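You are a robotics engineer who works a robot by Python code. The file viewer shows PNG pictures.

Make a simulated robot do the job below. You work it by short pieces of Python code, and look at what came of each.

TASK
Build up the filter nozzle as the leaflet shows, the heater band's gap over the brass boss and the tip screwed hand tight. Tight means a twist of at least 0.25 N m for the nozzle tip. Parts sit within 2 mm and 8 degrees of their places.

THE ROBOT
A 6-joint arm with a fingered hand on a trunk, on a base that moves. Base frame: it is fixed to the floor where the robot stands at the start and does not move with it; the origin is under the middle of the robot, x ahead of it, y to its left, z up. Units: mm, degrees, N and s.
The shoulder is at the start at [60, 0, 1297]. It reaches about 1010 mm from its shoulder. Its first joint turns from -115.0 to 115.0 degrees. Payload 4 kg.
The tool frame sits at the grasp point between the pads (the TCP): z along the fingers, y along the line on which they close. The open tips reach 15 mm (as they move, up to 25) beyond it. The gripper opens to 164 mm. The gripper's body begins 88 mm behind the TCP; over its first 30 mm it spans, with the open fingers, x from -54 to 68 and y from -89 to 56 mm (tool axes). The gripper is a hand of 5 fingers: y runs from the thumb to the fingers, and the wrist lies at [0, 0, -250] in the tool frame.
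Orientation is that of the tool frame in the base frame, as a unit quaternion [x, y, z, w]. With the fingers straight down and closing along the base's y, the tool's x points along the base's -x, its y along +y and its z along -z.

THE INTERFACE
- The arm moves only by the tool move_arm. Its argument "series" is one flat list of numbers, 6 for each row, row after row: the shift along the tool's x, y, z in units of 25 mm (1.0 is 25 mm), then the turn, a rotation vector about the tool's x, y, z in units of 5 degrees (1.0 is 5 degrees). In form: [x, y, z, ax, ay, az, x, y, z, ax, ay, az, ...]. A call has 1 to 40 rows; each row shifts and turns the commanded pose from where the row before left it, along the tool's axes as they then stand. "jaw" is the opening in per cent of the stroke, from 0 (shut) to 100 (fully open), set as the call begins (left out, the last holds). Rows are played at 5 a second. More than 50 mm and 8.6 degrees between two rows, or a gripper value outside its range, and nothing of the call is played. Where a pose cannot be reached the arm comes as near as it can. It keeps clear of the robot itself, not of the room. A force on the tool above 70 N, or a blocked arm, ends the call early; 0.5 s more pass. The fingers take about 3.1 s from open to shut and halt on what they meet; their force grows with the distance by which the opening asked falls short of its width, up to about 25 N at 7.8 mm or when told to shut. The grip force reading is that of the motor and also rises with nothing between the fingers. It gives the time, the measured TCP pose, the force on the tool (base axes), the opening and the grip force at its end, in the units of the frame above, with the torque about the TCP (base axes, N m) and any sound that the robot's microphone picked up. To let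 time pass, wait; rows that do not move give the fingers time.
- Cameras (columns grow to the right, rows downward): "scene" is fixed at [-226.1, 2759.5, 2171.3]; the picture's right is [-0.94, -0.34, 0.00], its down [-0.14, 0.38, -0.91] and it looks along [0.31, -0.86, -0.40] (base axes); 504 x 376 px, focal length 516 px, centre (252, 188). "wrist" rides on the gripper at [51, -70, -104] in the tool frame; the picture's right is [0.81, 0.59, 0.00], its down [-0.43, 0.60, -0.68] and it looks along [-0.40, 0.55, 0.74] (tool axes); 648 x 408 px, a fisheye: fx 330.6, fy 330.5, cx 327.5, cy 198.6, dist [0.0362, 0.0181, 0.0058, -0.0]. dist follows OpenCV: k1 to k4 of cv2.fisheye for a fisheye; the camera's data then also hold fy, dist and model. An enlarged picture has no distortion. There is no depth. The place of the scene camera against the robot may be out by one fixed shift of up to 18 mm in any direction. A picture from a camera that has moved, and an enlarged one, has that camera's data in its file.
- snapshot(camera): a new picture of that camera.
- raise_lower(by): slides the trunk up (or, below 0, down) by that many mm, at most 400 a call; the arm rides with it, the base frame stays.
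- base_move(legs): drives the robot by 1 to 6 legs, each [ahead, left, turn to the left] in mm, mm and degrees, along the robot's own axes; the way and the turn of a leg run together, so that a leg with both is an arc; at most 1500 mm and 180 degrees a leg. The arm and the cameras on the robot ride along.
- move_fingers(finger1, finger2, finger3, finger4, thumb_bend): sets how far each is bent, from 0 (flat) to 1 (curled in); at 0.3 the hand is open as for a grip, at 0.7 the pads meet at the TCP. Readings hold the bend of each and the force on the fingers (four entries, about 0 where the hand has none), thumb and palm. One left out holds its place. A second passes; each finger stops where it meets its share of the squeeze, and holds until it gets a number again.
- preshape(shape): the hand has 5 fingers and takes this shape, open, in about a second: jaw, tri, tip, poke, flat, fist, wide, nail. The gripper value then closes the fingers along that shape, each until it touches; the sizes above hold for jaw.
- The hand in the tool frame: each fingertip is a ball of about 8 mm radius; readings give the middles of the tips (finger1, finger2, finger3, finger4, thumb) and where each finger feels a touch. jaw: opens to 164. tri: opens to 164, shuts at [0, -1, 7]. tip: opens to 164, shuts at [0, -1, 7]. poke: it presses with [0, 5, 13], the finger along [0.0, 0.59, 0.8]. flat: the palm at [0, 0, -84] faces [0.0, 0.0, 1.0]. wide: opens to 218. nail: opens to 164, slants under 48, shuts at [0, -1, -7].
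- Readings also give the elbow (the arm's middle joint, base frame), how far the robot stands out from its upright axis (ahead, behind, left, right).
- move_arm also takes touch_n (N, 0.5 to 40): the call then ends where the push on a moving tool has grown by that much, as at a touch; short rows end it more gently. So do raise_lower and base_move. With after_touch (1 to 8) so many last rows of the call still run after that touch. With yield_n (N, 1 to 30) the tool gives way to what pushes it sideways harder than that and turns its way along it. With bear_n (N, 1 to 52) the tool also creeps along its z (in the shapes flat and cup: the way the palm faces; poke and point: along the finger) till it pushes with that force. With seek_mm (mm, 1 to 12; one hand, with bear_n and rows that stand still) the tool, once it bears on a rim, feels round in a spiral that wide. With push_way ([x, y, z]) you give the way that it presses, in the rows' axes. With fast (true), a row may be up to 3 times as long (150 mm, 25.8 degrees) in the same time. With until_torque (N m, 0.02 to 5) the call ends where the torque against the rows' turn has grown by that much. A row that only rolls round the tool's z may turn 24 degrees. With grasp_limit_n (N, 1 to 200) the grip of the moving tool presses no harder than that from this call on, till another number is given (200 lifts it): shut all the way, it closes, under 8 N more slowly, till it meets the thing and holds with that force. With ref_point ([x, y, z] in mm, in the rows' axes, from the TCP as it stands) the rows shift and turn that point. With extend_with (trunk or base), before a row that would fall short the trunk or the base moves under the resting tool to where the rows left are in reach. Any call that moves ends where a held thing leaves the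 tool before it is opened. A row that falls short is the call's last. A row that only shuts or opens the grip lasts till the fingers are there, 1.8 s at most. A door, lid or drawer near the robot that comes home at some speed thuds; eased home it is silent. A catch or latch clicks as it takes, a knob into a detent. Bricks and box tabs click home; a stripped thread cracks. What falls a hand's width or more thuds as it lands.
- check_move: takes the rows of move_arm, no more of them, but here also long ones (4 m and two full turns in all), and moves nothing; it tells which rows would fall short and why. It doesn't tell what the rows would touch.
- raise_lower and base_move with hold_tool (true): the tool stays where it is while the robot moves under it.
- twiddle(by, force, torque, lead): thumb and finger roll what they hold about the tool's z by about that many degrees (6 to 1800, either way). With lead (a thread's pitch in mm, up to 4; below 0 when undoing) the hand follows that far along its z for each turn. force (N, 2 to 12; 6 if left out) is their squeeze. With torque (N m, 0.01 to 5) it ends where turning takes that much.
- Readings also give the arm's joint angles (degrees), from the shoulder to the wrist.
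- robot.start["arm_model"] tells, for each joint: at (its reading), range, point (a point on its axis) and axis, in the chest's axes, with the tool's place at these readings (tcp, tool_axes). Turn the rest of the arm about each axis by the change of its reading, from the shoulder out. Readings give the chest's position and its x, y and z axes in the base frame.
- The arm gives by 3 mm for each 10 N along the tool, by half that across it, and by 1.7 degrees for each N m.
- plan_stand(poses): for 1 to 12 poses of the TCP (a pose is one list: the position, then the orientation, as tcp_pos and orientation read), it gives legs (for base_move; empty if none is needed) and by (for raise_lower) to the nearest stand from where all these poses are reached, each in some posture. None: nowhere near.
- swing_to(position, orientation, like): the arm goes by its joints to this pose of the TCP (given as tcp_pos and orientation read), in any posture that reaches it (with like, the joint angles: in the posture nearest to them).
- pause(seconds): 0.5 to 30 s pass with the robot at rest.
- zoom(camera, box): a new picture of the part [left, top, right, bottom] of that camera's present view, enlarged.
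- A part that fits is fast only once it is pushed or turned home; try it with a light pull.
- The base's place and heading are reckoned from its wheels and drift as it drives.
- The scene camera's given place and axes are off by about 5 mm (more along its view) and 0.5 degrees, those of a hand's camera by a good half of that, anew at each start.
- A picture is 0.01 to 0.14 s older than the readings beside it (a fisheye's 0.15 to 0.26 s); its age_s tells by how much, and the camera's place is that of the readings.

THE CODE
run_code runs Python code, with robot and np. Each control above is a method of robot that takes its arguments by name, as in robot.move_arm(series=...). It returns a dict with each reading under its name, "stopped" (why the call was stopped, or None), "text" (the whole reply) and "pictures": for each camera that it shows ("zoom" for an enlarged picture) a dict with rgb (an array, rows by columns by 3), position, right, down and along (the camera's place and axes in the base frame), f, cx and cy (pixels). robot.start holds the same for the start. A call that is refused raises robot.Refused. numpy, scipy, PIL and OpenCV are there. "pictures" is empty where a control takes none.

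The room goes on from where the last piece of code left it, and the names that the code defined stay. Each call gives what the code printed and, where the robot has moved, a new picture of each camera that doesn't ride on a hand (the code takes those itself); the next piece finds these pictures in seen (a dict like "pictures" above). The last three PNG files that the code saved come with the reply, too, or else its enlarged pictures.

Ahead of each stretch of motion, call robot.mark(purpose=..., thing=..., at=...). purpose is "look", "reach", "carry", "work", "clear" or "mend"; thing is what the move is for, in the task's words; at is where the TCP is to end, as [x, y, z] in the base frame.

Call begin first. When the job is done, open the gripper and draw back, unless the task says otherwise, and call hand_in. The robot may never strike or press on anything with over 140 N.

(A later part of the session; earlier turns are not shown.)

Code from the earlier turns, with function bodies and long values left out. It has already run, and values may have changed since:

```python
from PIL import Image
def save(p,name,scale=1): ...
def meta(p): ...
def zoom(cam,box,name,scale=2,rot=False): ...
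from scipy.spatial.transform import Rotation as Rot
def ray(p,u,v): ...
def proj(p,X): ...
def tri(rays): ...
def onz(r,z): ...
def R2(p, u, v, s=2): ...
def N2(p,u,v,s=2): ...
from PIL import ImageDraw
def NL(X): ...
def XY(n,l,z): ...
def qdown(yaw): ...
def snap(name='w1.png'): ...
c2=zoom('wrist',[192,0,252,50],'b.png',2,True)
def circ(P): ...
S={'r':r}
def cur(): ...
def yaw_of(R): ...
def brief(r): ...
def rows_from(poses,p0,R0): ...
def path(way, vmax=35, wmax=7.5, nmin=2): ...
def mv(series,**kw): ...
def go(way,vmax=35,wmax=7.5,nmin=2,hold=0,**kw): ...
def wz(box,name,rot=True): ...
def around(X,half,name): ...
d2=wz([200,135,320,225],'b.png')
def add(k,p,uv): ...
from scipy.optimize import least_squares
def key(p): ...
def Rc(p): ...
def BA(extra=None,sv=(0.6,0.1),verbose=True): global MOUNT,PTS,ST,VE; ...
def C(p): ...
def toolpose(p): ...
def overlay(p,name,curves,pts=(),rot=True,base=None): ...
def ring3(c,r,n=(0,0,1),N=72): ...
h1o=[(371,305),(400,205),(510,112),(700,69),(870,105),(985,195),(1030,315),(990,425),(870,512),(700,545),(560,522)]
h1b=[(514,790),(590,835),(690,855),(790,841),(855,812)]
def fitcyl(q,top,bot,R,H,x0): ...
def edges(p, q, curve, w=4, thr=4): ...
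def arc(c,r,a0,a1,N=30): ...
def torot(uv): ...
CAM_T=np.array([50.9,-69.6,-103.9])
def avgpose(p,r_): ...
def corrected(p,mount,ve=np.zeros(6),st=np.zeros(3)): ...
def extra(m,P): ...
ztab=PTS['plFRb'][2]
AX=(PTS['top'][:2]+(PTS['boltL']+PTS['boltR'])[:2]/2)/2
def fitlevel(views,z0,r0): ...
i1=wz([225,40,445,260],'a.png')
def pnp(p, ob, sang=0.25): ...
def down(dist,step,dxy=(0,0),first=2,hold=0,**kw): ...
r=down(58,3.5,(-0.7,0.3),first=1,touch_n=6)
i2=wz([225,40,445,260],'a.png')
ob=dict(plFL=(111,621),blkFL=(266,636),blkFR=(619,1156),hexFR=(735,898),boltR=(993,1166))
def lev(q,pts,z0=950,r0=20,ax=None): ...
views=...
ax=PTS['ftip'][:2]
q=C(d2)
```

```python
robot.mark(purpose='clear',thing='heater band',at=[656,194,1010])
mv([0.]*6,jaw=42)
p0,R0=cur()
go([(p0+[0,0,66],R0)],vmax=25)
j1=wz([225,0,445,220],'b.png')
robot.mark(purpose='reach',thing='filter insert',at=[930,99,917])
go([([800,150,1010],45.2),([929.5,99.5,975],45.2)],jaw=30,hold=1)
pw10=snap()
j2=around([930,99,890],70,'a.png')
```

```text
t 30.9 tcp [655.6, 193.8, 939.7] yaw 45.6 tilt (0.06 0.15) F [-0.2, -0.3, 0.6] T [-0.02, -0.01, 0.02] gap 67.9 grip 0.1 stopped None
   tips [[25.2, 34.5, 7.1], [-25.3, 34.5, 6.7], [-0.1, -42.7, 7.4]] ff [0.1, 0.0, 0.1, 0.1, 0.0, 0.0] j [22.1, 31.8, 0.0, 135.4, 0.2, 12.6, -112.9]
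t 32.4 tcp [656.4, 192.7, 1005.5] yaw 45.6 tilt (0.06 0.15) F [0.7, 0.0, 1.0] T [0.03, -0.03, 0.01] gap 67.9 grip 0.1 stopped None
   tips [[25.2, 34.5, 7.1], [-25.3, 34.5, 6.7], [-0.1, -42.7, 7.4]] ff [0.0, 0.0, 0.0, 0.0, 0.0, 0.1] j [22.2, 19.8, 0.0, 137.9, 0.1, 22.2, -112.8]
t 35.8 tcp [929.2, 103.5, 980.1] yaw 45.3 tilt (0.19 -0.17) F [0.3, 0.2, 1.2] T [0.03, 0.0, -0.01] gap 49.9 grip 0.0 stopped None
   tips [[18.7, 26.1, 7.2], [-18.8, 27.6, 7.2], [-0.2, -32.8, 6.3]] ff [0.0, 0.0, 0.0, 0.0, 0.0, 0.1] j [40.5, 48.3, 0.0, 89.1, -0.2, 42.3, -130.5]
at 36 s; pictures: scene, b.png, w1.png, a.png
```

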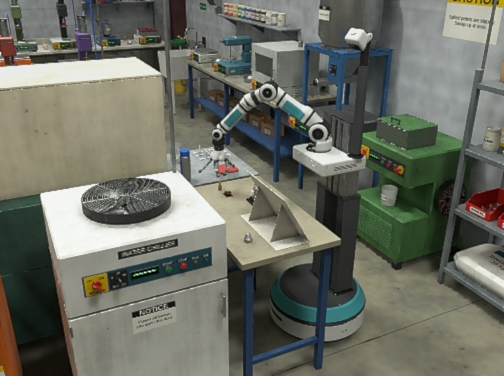

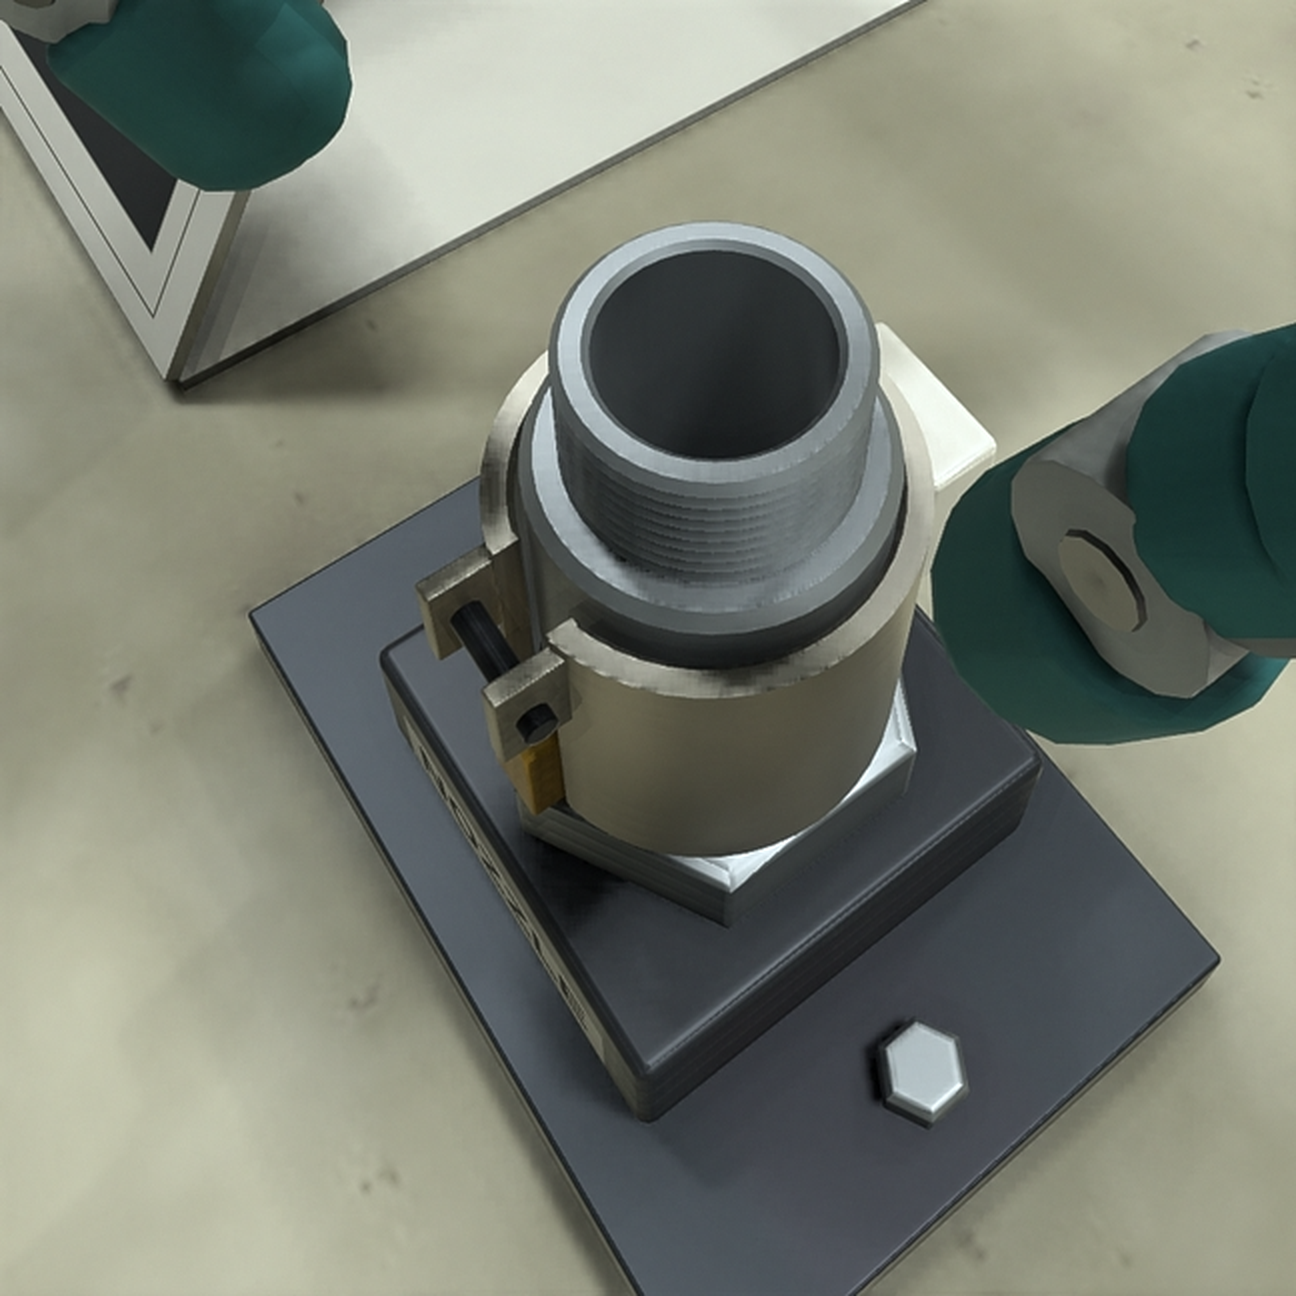

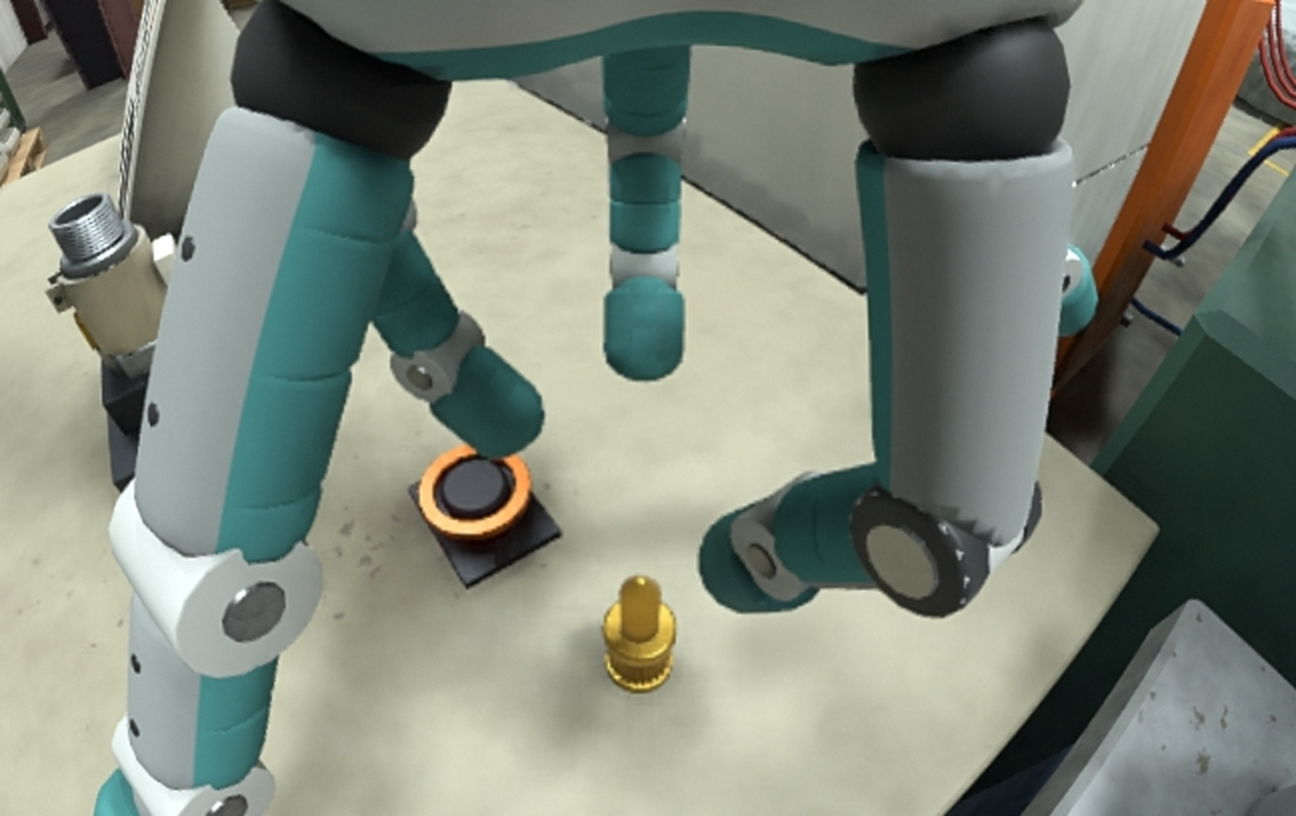

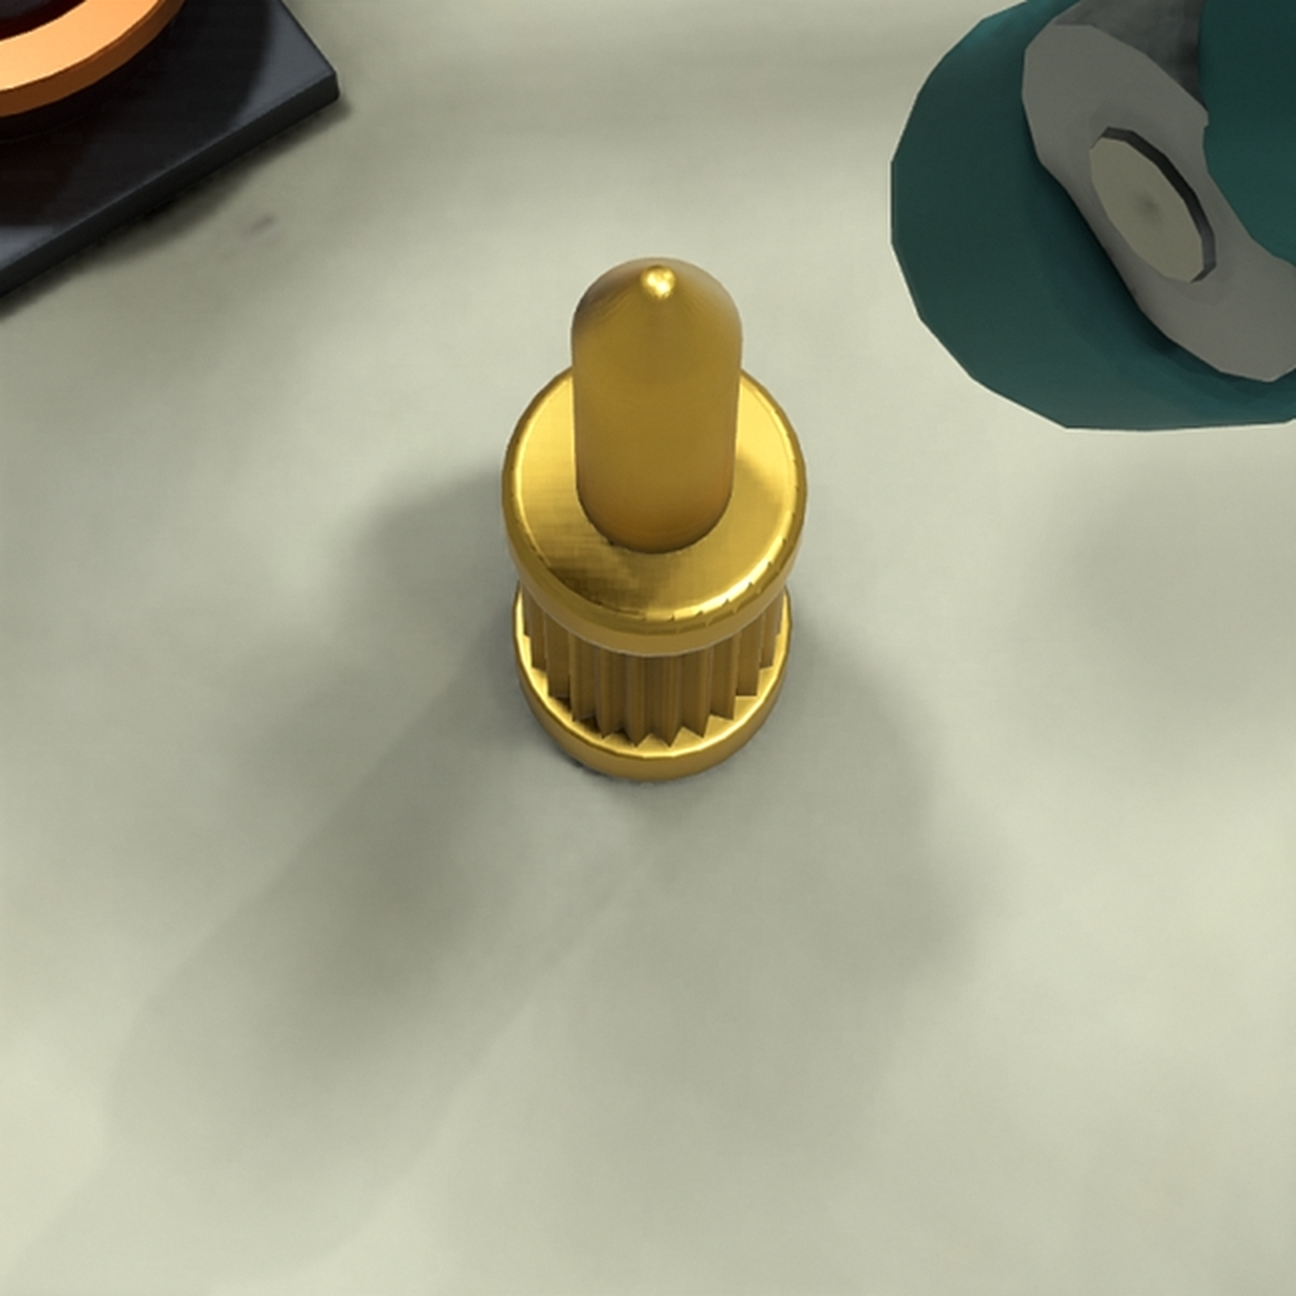

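```python
j3=wz([360,108,452,192],'b.png')
avgpose(j2,j2['state']); avgpose(j3,j3['state']); avgpose(j1,j1['state'])
RCT=Rot.from_matrix(np.array([[0.8093,0.5874,0.0],[-0.4331,0.5966,-0.6757],[-0.3974,0.5471,0.7367]]).T).as_matrix()
def tool_of(q):
    Rn=Rc(q)@Rot.from_rotvec(np.radians(MOUNT[3:])).as_matrix().T; Rt=Rn@RCT.T
    return q['position']-Rn@MOUNT[:3]-Rt@CAM_T,Rot.from_matrix(Rt)
q=pnp(i1,dict(plFL=(195,841),plBR=(1249,1213),blkFL=(332,882),blkBR=(1054,995),bossTip=(461,936),hexFR=(711,1130),hexBR=(914,983)))
pt,Rt=tool_of(q); print('tool',pt,i1['state']['tcp_pos'],'band top in tool',Rt.inv().apply(np.array([658.8,192.4,1005.1])-pt))
ob=dict(plFL=(249,615),plBR=(1221,959),blkFL=(381,657),blkFR=(647,1076),blkBR=(1041,762),hexFR=(731,890),hexBR=(915,750),boltR=(924,1067),top=(715,350))
q=pnp(j1,ob); print(tool_of(q)[0],j1['state']['tcp_pos'])
print('band top',lev(q,[(480,490),(500,410),(934,500),(905,590),(820,670),(715,697),(610,676)]),'bottom',lev(q,[(566,802),(630,841),(705,856),(790,838),(850,795)],907))
for k,uv in ob.items(): add(k,j1,uv)
add('ftip',j2,(658,281)); add('rBR',j2,(337,72))
```

```text
pnp [-0.43 -0.34  1.07  0.01 -0.1  -0.02] rms 0.5469300071130155
tool [658.66 194.3  993.99] [657.1, 195.4, 993.5] band top in tool [  1.23  -1.42 -11.12]
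pnp [-0.2  -0.51  0.04  0.   -0.   -0.03] rms 0.4569578908576466
[ 656.56  192.6  1005.86] [656.4, 192.7, 1005.5]
band top (array([951.08,  24.  ]), np.float64(0.3618101507051693)) bottom (array([907.96,  24.47]), np.float64(0.15279820744734784))
at 36 s; pictures: b.png
```

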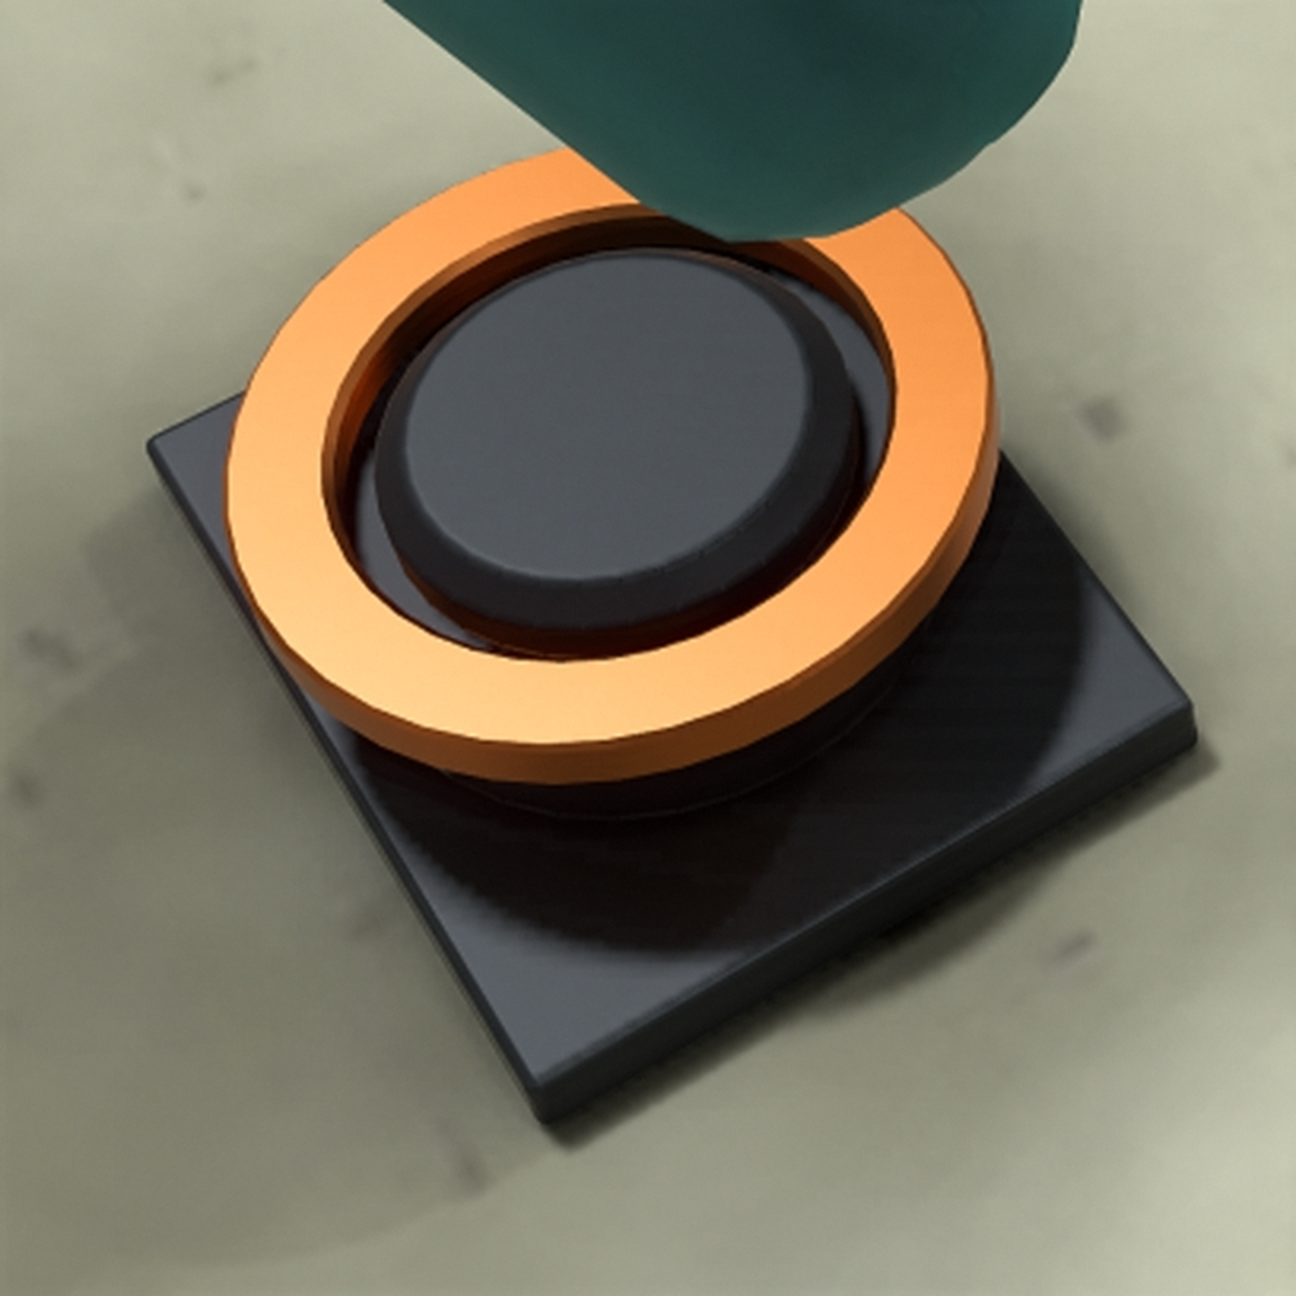

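```python
for k,uv in dict(rFL=(147,445),rFR=(538,1088),rBR=(1191,703),rC=(607,412)).items(): add(k,j3,uv)
BA(extra,sv=(0.6,0.12),verbose=False); print(MOUNT,VE[key(j2)])
for k in ('ftip','rC','top','plFRb','rFR'): print(k,PTS[k])
AX=(PTS['top'][:2]+(PTS['boltL']+PTS['boltR'])[:2]/2)/2; ztab=PTS['plFRb'][2]
q=C(j2); pt,Rt=tool_of(q); print('tool',pt,S['r']['tcp_pos'])
print('foot',circ([onz(R2(q,*p),ztab+0.5) for p in [(522,690),(570,758),(650,782),(730,758),(778,695)]]))
fa=PTS['ftip'][:2]
print('collar',lev(q,[(502,490),(530,405),(806,490),(775,405),(655,628),(560,590),(750,590)],890,11,fa),'stem',lev(q,[(580,500),(610,540),(655,553),(700,538),(729,500)],890,6,fa))
q3=C(j3)
ro=[(227,495),(270,350),(400,215),(540,155),(915,222),(989,390),(950,530),(800,673),(550,743),(330,690),(250,600)]
d2r=[(152,680),(200,575),(330,536),(470,580),(524,690),(480,780),(345,826),(205,775)]
c2r=[(384,560),(989,715),(610,303),(760,973)]
def fitring(views,x0):
    s=least_squares(lambda x:[np.linalg.norm(onz(R2(q_,*uv),x[2])[:2]-x[:2])-x[3] for q_,pts in views for uv in pts],x0); return s.x,np.std(s.fun)
RG=fitring([(q3,ro),(C(d2),d2r),(C(c2),c2r)],[856,151,878,22]); print('ring top',RG)
print('ring bottom',lev(q3,[(330,718),(440,768),(560,783),(720,755),(880,665),(975,535)],874,22,RG[0][:2]),'inner',lev(q3,[(358,565),(450,638),(560,660),(740,615),(870,490)],878,16,RG[0][:2]))
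print('filter in tool',Rt.inv().apply(PTS['ftip']-pt))
```

```text
[ 0.7  -5.47 -2.47  0.17 -0.24 -0.14] [-0.04 -0.2   0.07 -0.08  0.06 -0.  ]
ftip [930.26  99.24 921.27]
rC [856.07 151.27 878.6 ]
top [658.12 193.03 974.04]
plFRb [671.3  121.14 857.72]
rFR [860.77 116.79 862.06]
tool [929.68 104.14 980.11] [929.2, 103.5, 980.1]
foot (array([930.03,  99.26]), np.float64(11.551257567729744), np.float64(0.05931610857671279))
collar (array([890.59,  11.29]), np.float64(0.22071455420982503)) stem (array([890.8,   5.9]), np.float64(0.0778956382576203))
ring top (array([856.21, 151.32, 877.76,  22.16]), np.float64(0.23586924716470603))
ring bottom (array([874.39,  22.62]), np.float64(0.12344902643638286)) inner (array([877.36,  16.39]), np.float64(0.014644998676989854))
filter in tool [ 3.12 -3.65 58.85]
at 36 s; pictures: none, as the robot has not moved
```

```python
p0,R0=cur()
go([(p0+[-0.2,-4.2,-30],R0),(p0+[-0.2,-4.2,-64.1],R0)],vmax=16,jaw=18,hold=1)
k1=wz([245,90,415,260],'a.png')
```

```text
t 37.7 tcp [927.6, 98.0, 912.4] yaw 45.3 tilt (0.19 -0.17) F [0.4, 0.0, 1.3] T [0.02, 0.01, 0.01] gap 28.9 grip 0.0 stopped None
   tips [[12.7, 18.4, 6.2], [-12.9, 18.3, 6.5], [0.2, -23.1, 7.0]] ff [0.0, 0.0, 0.0, 0.1, 0.0, 0.0] j [41.1, 56.0, 0.0, 86.7, -0.2, 37.0, -131.1]
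at 38 s; pictures: scene, a.png
```

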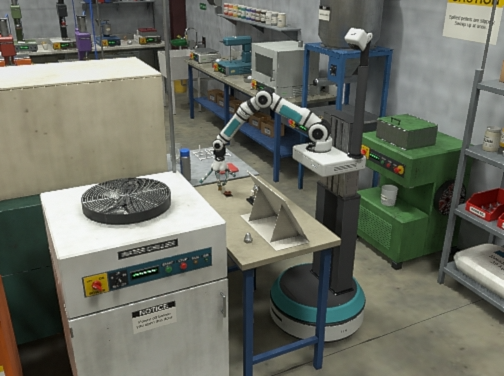

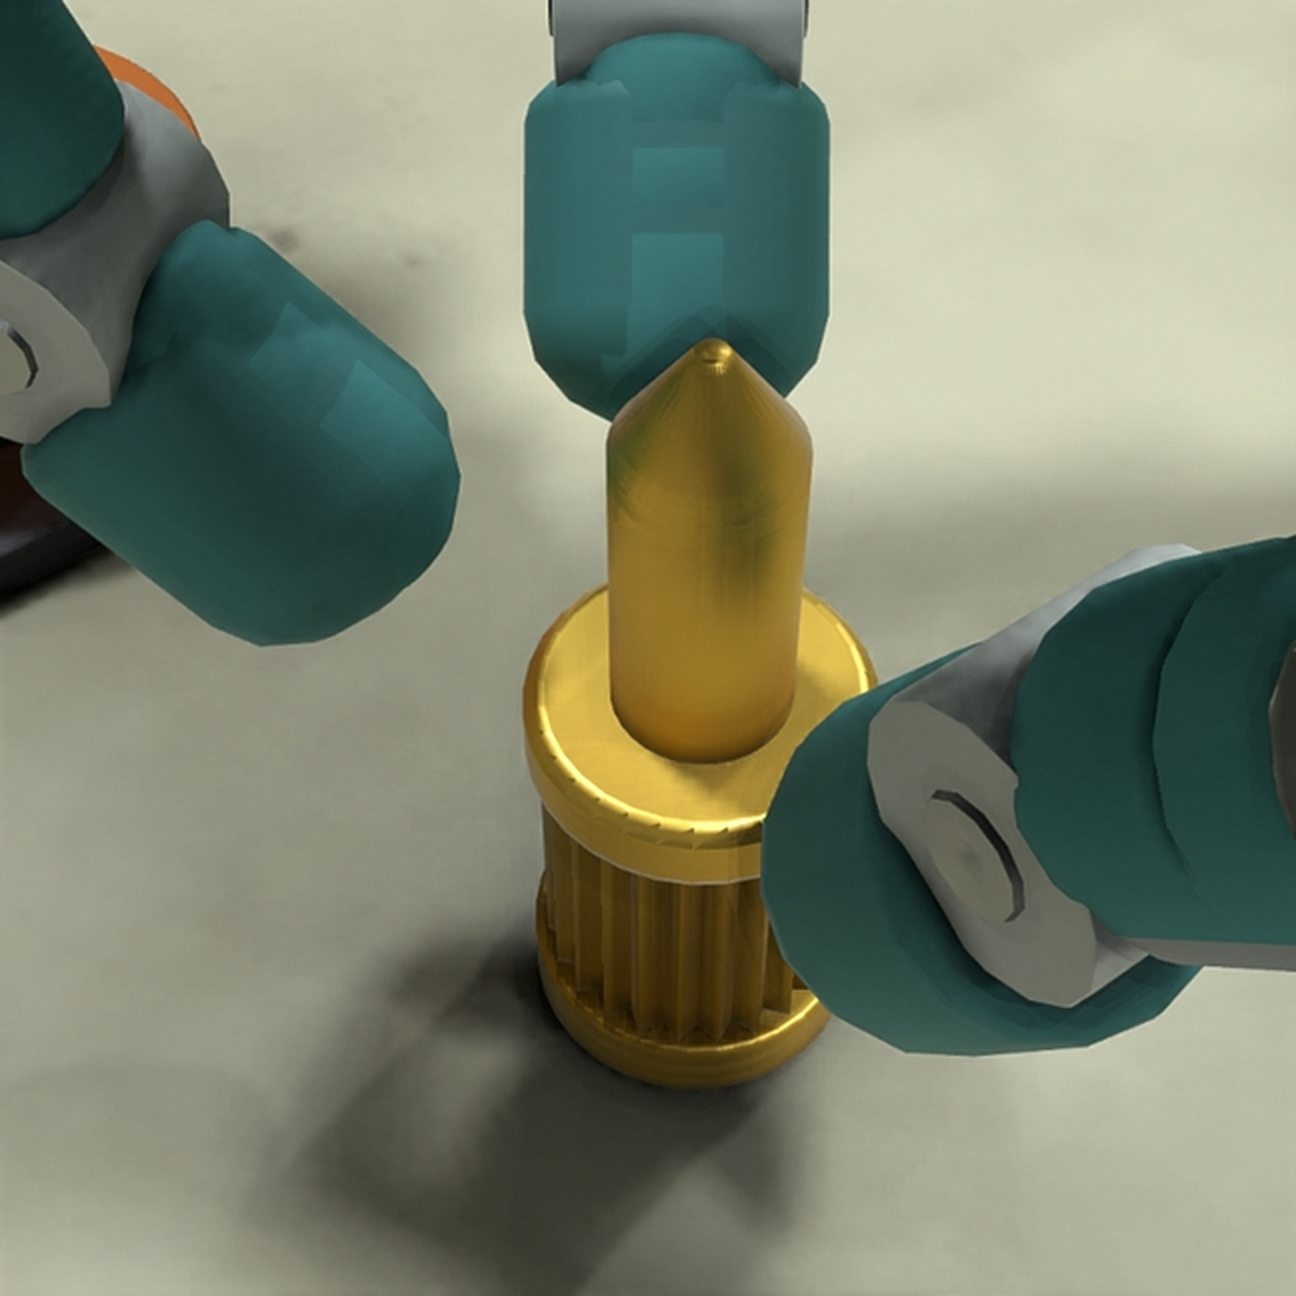

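```python
def toolcam(p):
    q=dict(p); q.update(position=CAM_T+RCT@MOUNT[:3]); R=RCT@Rot.from_rotvec(np.radians(MOUNT[3:])).as_matrix(); q.update(right=R[:,0],down=R[:,1],along=R[:,2]); return q
def fitrev(q,circs,pts,x0,n0,stilt=0.3):
    # solid of revolution: circs=[(height,radius,pixels)], pts=[(height,pixel)]; returns foot centre and axis (pointing up the part)
    n0=np.array(n0,float); a=np.cross(n0,[1,0,0]); a/=np.linalg.norm(a); b=np.cross(n0,a)
    def un(x): n=n0+np.radians(x[3])*a+np.radians(x[4])*b; return x[:3],n/np.linalg.norm(n)
    def f(x):
        c,n=un(x); res=[]
        for h,r_,P in circs:
            for p in P:
                o,d=R2(q,*p); cc=c+h*n; X=o+d*((cc-o)@n)/(d@n); res.append((np.linalg.norm(X-cc)-r_)/0.15)
        for h,p in pts:
            o,d=R2(q,*p); res+=list(np.cross(c+h*n-o,d)/0.15)
        return np.r_[res,x[3:]/stilt]
    s=least_squares(f,np.r_[x0,0,0],loss='soft_l1'); c,n=un(s.x); return c,n,np.std(s.fun)*0.15
HF=PTS['ftip'][2]-ztab
c,n,e=fitrev(toolcam(k1),[(0.5,11.55,[(545,995),(600,1062),(690,1089),(770,1072),(825,1025)]),(33.1,5.9,[(612,705),(645,750),(703,763),(760,748),(792,705)]),(32.6,11.4,[(524,710),(550,632),(877,685),(850,622)])],[(HF,(714,353))],[0,0,55],[0,0,-1])
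print(c,n,e,HF)
```

```text
[-2.3   0.32 54.83] [-0.   -0.01 -1.  ] 0.13280739119108426 63.55321336455643
at 38 s; pictures: none, as the robot has not moved
```

```python
def tmove(d,n=1,hold=0,**kw): return mv([float(x) for x in (list(np.array(d)/25/n)+[0,0,0])*n]+[0.]*6*hold,**kw)
tmove([-2.2,1.3,-3.2])
mv([0.]*6,jaw=0,grasp_limit_n=12); print(S['r']['touch'])
k2=wz([245,90,415,260],'a.png')
```

```text
t 38.2 tcp [927.8, 101.0, 915.9] yaw 45.3 tilt (0.24 -0.27) F [-0.1, -0.2, -0.9] T [0.03, 0.01, 0.0] gap 28.9 grip 0.1 stopped None
   tips [[12.7, 18.4, 6.2], [-12.9, 18.3, 6.5], [0.2, -23.1, 7.0]] ff [0.0, 0.0, 0.1, 0.0, 0.0, 0.0] j [40.9, 55.7, 0.0, 86.7, -0.2, 37.3, -130.8]
t 39.9 tcp [928.2, 100.6, 915.2] yaw 45.3 tilt (0.19 -0.17) F [0.4, -0.6, -0.3] T [-0.03, -0.01, 0.01] gap 5.8 grip 12.0 stopped None
   tips [[6.5, 9.3, 7.0], [-6.3, 9.1, 7.6], [1.0, -10.9, 6.6]] ff [0.1, 6.4, 8.1, 0.1, 11.7, 0.0] j [40.9, 55.8, 0.0, 86.7, -0.2, 37.3, -130.9]
[None, [4.4, 4.3, 6.9], [-2.7, 3.7, 6.5], None, [1.4, -5.3, 7.2]]
at 40 s; pictures: scene, a.png
```

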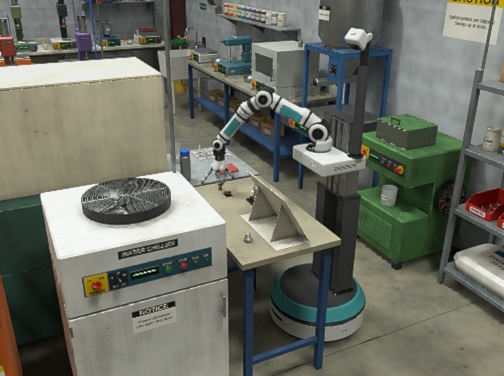

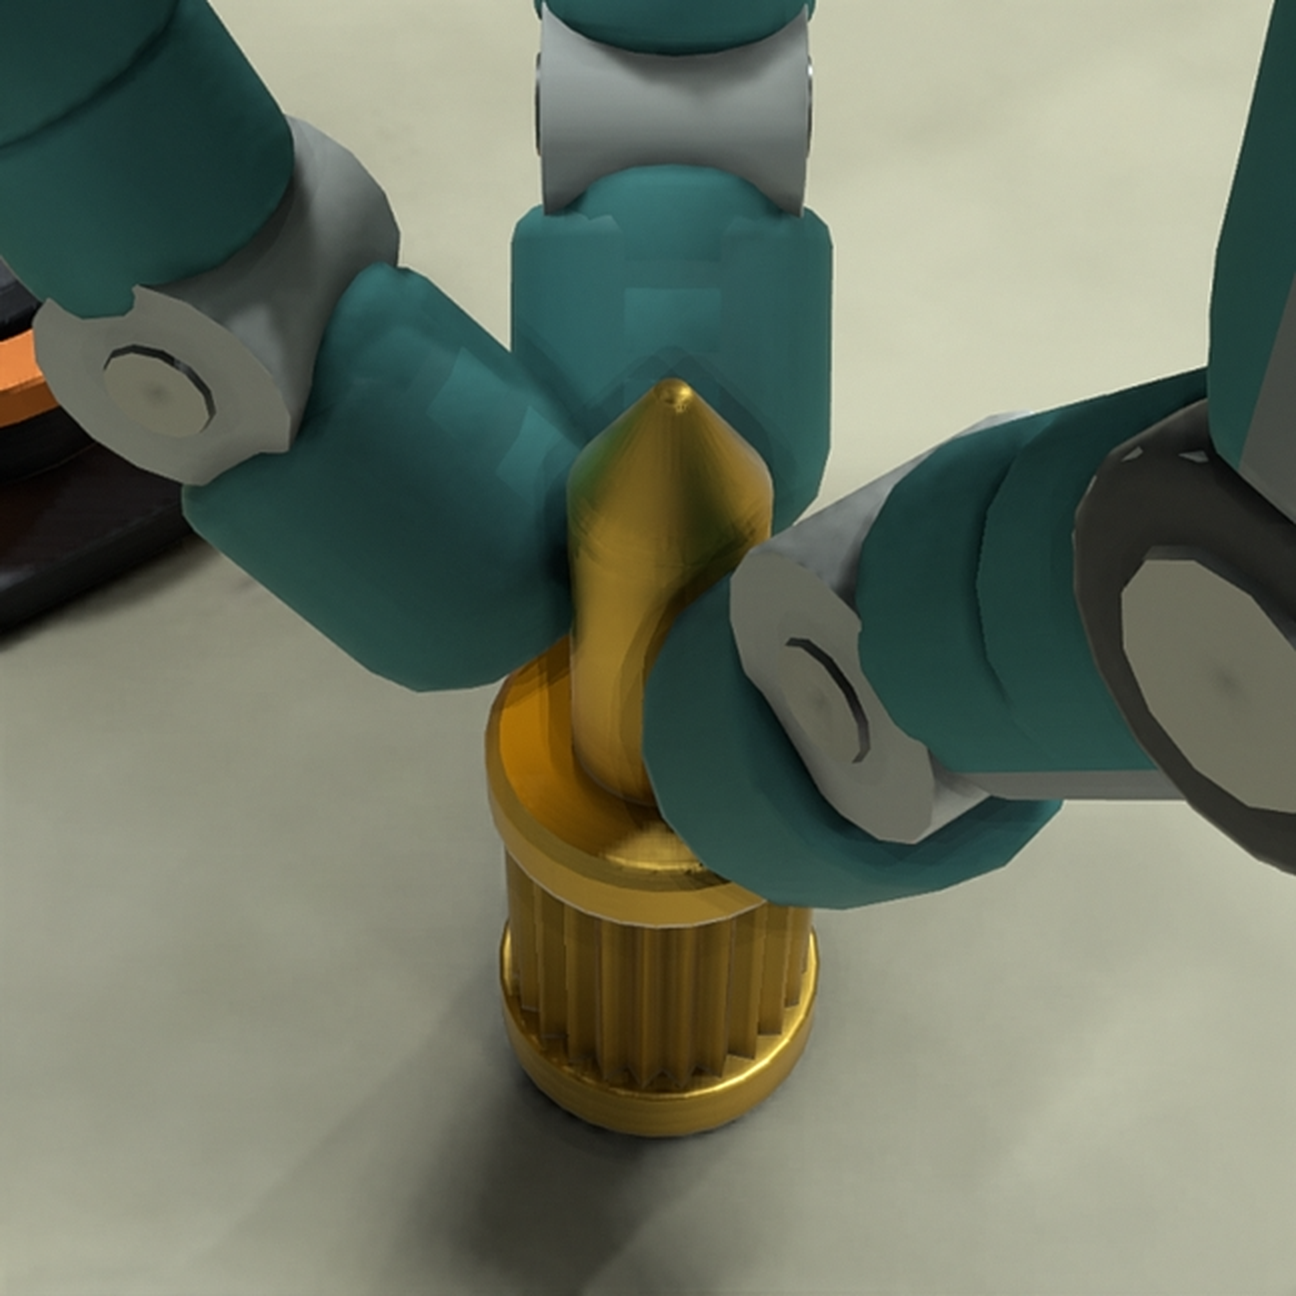

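```python
robot.mark(purpose='carry',thing='filter insert',at=[657,194,990])
p0,R0=cur()
go([(p0+[0,0,60],45.3),([760,160,1062],45.3),([657.2,193.7,1056],45.3)],vmax=30,hold=2)
l1=wz([225,20,445,240],'a.png')
l2=wz([280,95,380,225],'b.png')
```

```text
t 44.3 tcp [658.9, 193.3, 1058.6] yaw 45.3 tilt (-0.23 -0.34) F [-0.5, 0.7, -2.2] T [-0.03, 0.01, 0.02] gap 6.2 grip 11.7 stopped None
   tips [[6.5, 9.3, 7.0], [-5.9, 7.4, 7.2], [1.0, -10.9, 6.6]] ff [0.0, 6.2, 8.0, 0.1, 12.1, 0.1] j [22.2, 11.3, 0.0, 137.5, -0.4, 31.4, -111.9]
at 44 s; pictures: scene, a.png, b.png
```

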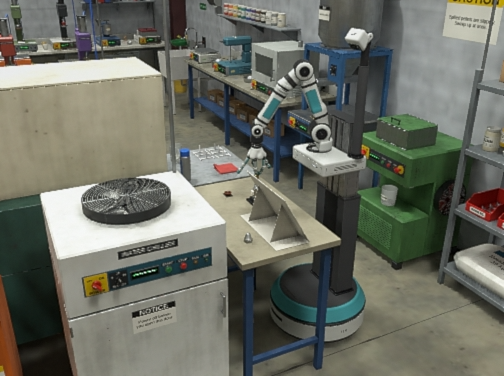

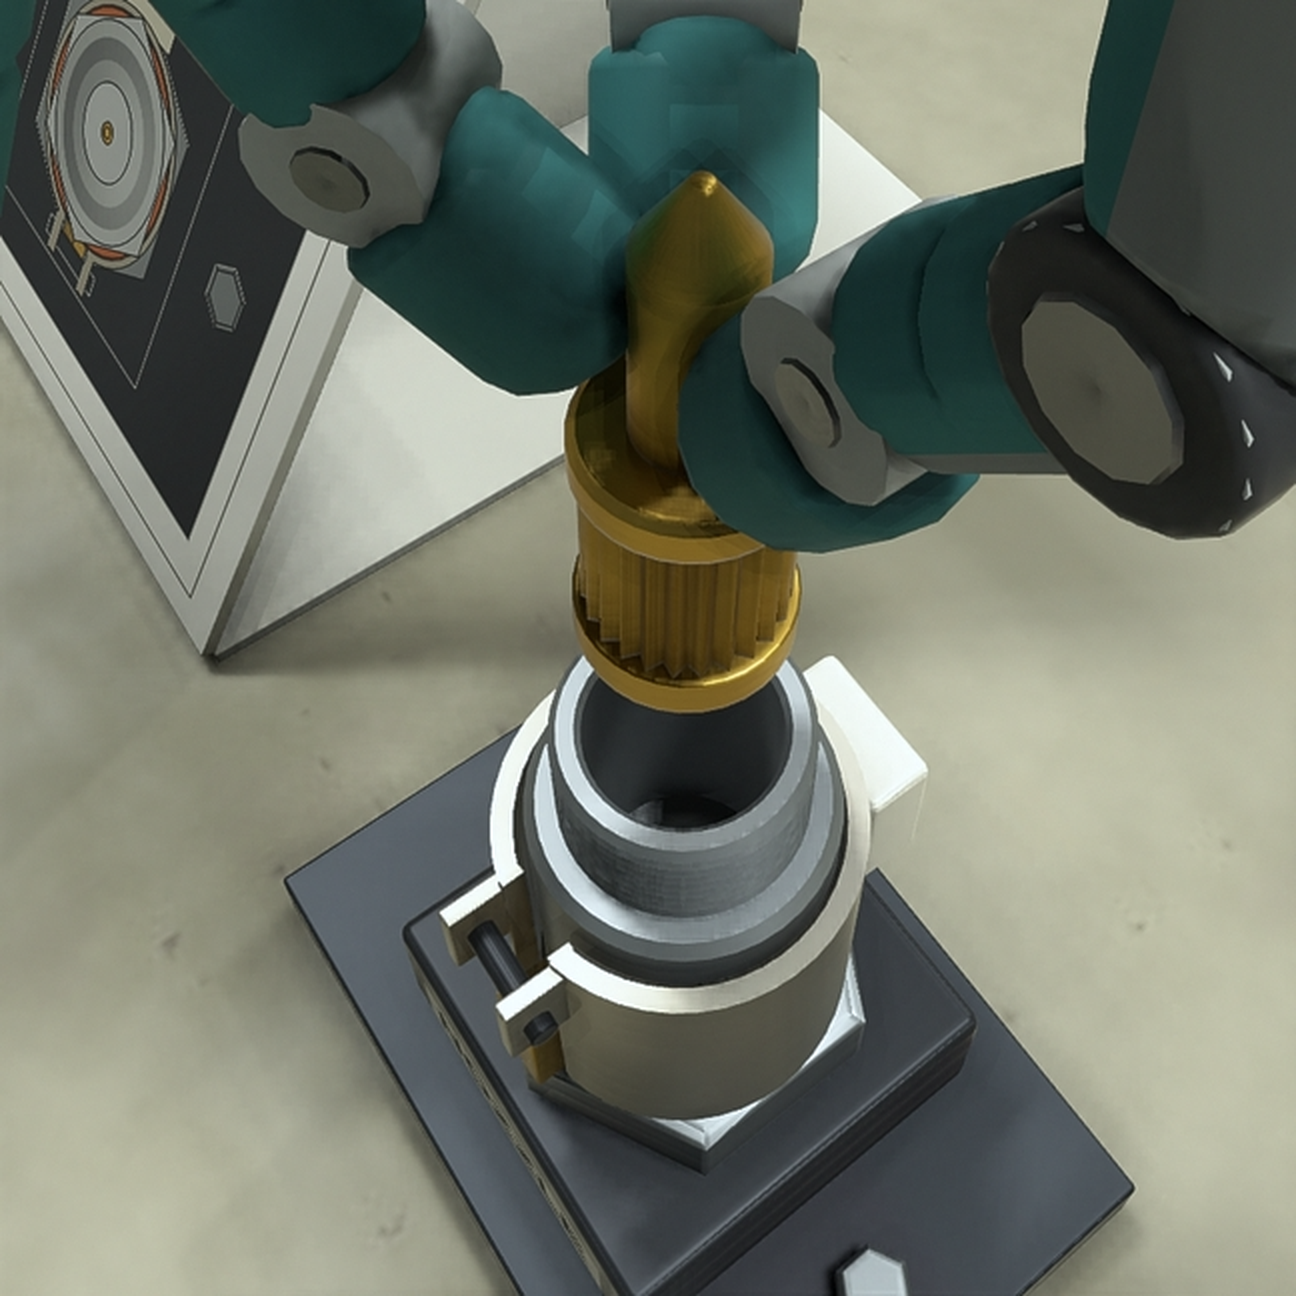

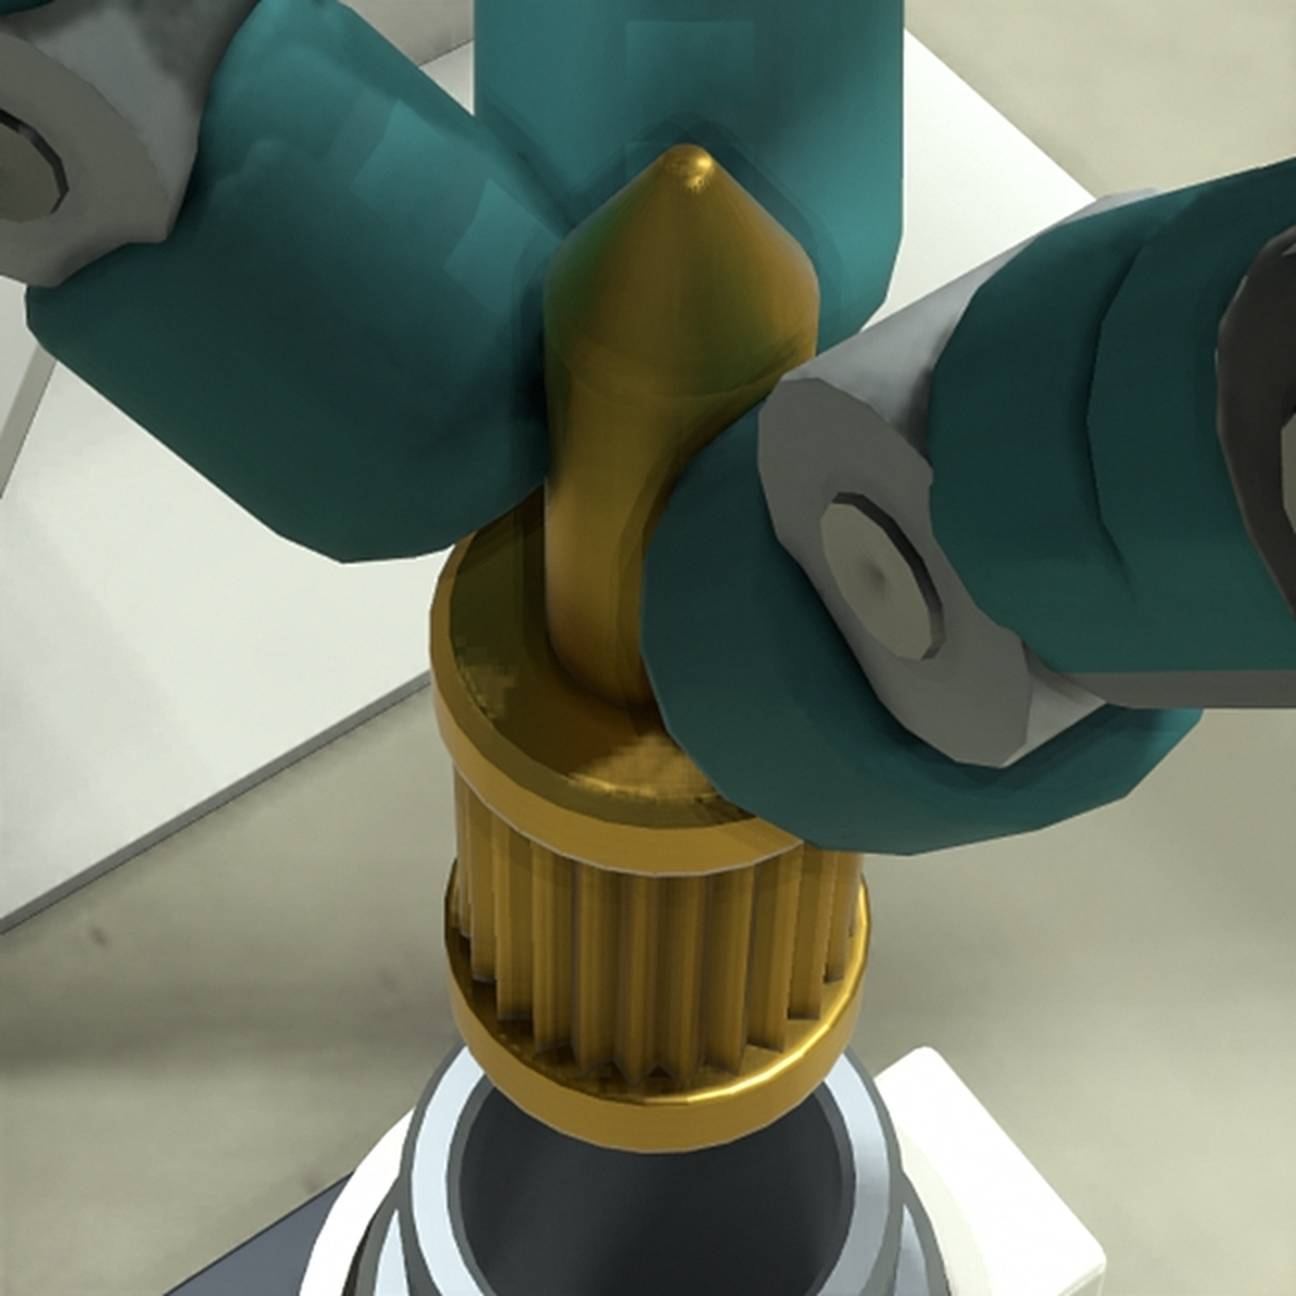

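```python
avgpose(l1,l1['state']); avgpose(l2,l2['state'])
ob=dict(plFL=(285,881),plBR=(1134,1187),blkFL=(403,934),blkBR=(975,1021),hexFR=(707,1148),hexBR=(865,1020))
q1=pnp(l1,ob); q2=dict(q1); q2.update(f=l2['f'],cx=l2['cx'],cy=l2['cy'],rgb=l2['rgb'])
print('bore',circ([onz(R2(q1,*p),973.5) for p in [(582,735),(610,798),(685,829),(760,800),(786,735)]]),AX)
kf=[(508,1035),(560,1105),(660,1137),(750,1112),(808,1040)]; kc=[(495,825),(560,897),(660,927),(750,908)]
lf=[(455,1010),(520,1108),(655,1153),(780,1110),(850,1030)]; lc=[(440,735),(520,828),(660,876),(780,850)]
print('collar lower edge on the bench',end=' ')
c,n,e=fitrev(toolcam(k2),[(0.5,11.55,kf)],[(HF,(674,394))],[0,0,58],[0,0,-1]); print(c,n,e)
qq=toolcam(k2); s=least_squares(lambda x:[np.linalg.norm(onz(R2(qq,*p),c[2]-x[0])[:2]-(c+x[0]*n)[:2])-x[1] for p in kc],[28,11.5]); print(s.x); hc,rc=s.x
gp=c+51.5*n; print('grip point',gp)
qq=toolcam(l2)
def f(x):
    n=np.array([x[3],x[4],-1.]); n/=np.linalg.norm(n); c=x[:3]; res=[]
    for h,r_,P in ((0.5,11.55,lf),(hc,rc,lc)):
        for p in P:
            o,d=R2(qq,*p); cc=c+h*n; X=o+d*((cc-o)@n)/(d@n); res.append((np.linalg.norm(X-cc)-r_)/0.1)
    o,d=R2(qq,687,165); res+=list(np.cross(c+HF*n-o,d)/0.1)
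    return np.r_[res,(c+51.5*n-gp)/[0.4,0.4,1.0]]
s=least_squares(f,[0,0,58,0,0]); cT=s.x[:3]; nT=np.array([s.x[3],s.x[4],-1]); print('held foot',cT,np.degrees(s.x[3:]),np.std(s.fun))
pt,Rt=tool_of(q1); foot=pt+Rt.apply(cT); nW=Rt.apply(nT); print('tool',pt,'foot',foot,'off',foot[:2]-AX,'tilt',np.degrees(nW[:2]))
```

```text
pnp [-0.3  -0.09 -0.09 -0.01 -0.02 -0.08] rms 0.43159700773528314
bore (array([658.12, 193.21]), np.float64(11.94874345543679), np.float64(0.09848061893605538)) [658.02 193.05]
collar lower edge on the bench [ 1.89 -1.24 54.64] [-0.01 -0.   -1.  ] 0.08597494563331748
[28.32 11.54]
grip point [ 1.45 -1.43  3.14]
held foot [ 2.03 -0.64 54.56] [-0.74 -1.  ] 0.9376191080227729
tool [ 659.7   193.48 1059.33] foot [ 658.58  191.28 1004.78] off [ 0.56 -1.77] tilt [1.38 0.14]
at 44 s; pictures: none, as the robot has not moved
```

```python
def tarc(c,r_,a0,a1,N=40): return arc(c,r_,a0,a1,N)
def arcpts(p,q,c,r_,a0,a1,w=5):
    return torot(edges(p,q,tarc(c,r_,a0,a1),w=w,thr=3))
qq=toolcam(k2)
kF=arcpts(k2,qq,[1.9,-1.2,54.1],11.55,-54-65,-54+65,4); kC=arcpts(k2,qq,[1.65,-1.33,26.3],11.54,-54-15,-54+65,4)
for zf in (56,57.3,58.5):
    cF=circ([onz(R2(qq,*p),zf) for p in kF]); cC=circ([onz(R2(qq,*p),zf-27.8) for p in kC]); print(zf,cF,cC,onz(R2(qq,674,394),zf+0.5-HF))
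qj=C(j2)
jF=arcpts(j2,qj,[930.03,99.26,ztab+0.5],11.5,279-65,279+65,4); jC=arcpts(j2,qj,[930.1,99.26,ztab+28.3],11.5,279-60,279+60,4)
print('j2',circ([onz(R2(qj,*p),ztab+0.5) for p in jF]),lev(qj,jC,886,11.5,np.array([930.15,99.25])))
ql=toolcam(l2)
lF=arcpts(l2,ql,[2.03,-0.64,54.06],11.55,-54-65,-54+65,5); lC=arcpts(l2,ql,[1.67,-1.13,26.25],11.54,-54-15,-54+65,5)
for zf in (56,57.3,58.5):
    cF=circ([onz(R2(ql,*p),zf) for p in lF]); cC=circ([onz(R2(ql,*p),zf-27.8) for p in lC]); print(zf,cF,cC,onz(R2(ql,687,165),zf+0.5-HF))
def dots(p,P,name):
    im=Image.fromarray(p['rgb']).resize((1296,1296),Image.LANCZOS).rotate(180); d=ImageDraw.Draw(im)
    for a in P: d.ellipse([a[0]-1.5,a[1]-1.5,a[0]+1.5,a[1]+1.5],fill='red')
    im.save(name)
dots(k2,kF+kC,'a.png'); dots(l2,lF+lC,'b.png')
```

```text
56 (array([ 1.39, -0.59]), np.float64(11.51180584852769), np.float64(0.14400174210168873)) (array([ 0.98, -0.36]), np.float64(11.73162056204783), np.float64(0.06900244693159285)) [ 0.21 -0.07 -7.05]
57.3 (array([0.95, 0.01]), np.float64(11.60650653886025), np.float64(0.14518635766640056)) (array([0.44, 0.37]), np.float64(11.848731497613281), np.float64(0.0696912640539773)) [-0.54  0.94 -5.75]
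58.5 (array([0.54, 0.56]), np.float64(11.693922560705694), np.float64(0.14627984895690577)) (array([-0.06,  1.05]), np.float64(11.956833899673686), np.float64(0.07032709524387154)) [-1.23  1.87 -4.55]
j2 (array([929.97,  98.84]), np.float64(11.335370778307855), np.float64(0.14600266536415166)) (array([884.03,  11.12]), np.float64(0.15320974863928274))
56 (array([ 1.38, -0.02]), np.float64(11.65650255801286), np.float64(0.033338698574449724)) (array([ 0.85, -0.27]), np.float64(11.77356931188101), np.float64(0.04423360832655092)) [ 0.04 -0.19 -7.05]
57.3 (array([0.94, 0.59]), np.float64(11.75239358098804), np.float64(0.033612955959547886)) (array([0.31, 0.46]), np.float64(11.89109900096075), np.float64(0.04467517044724448)) [-0.71  0.82 -5.75]
58.5 (array([0.54, 1.15]), np.float64(11.840908371426671), np.float64(0.03386611662271836)) (array([-0.19,  1.14]), np.float64(11.999587944726688), np.float64(0.04508276625096251)) [-1.4   1.75 -4.55]
at 44 s; pictures: a.png, b.png
```

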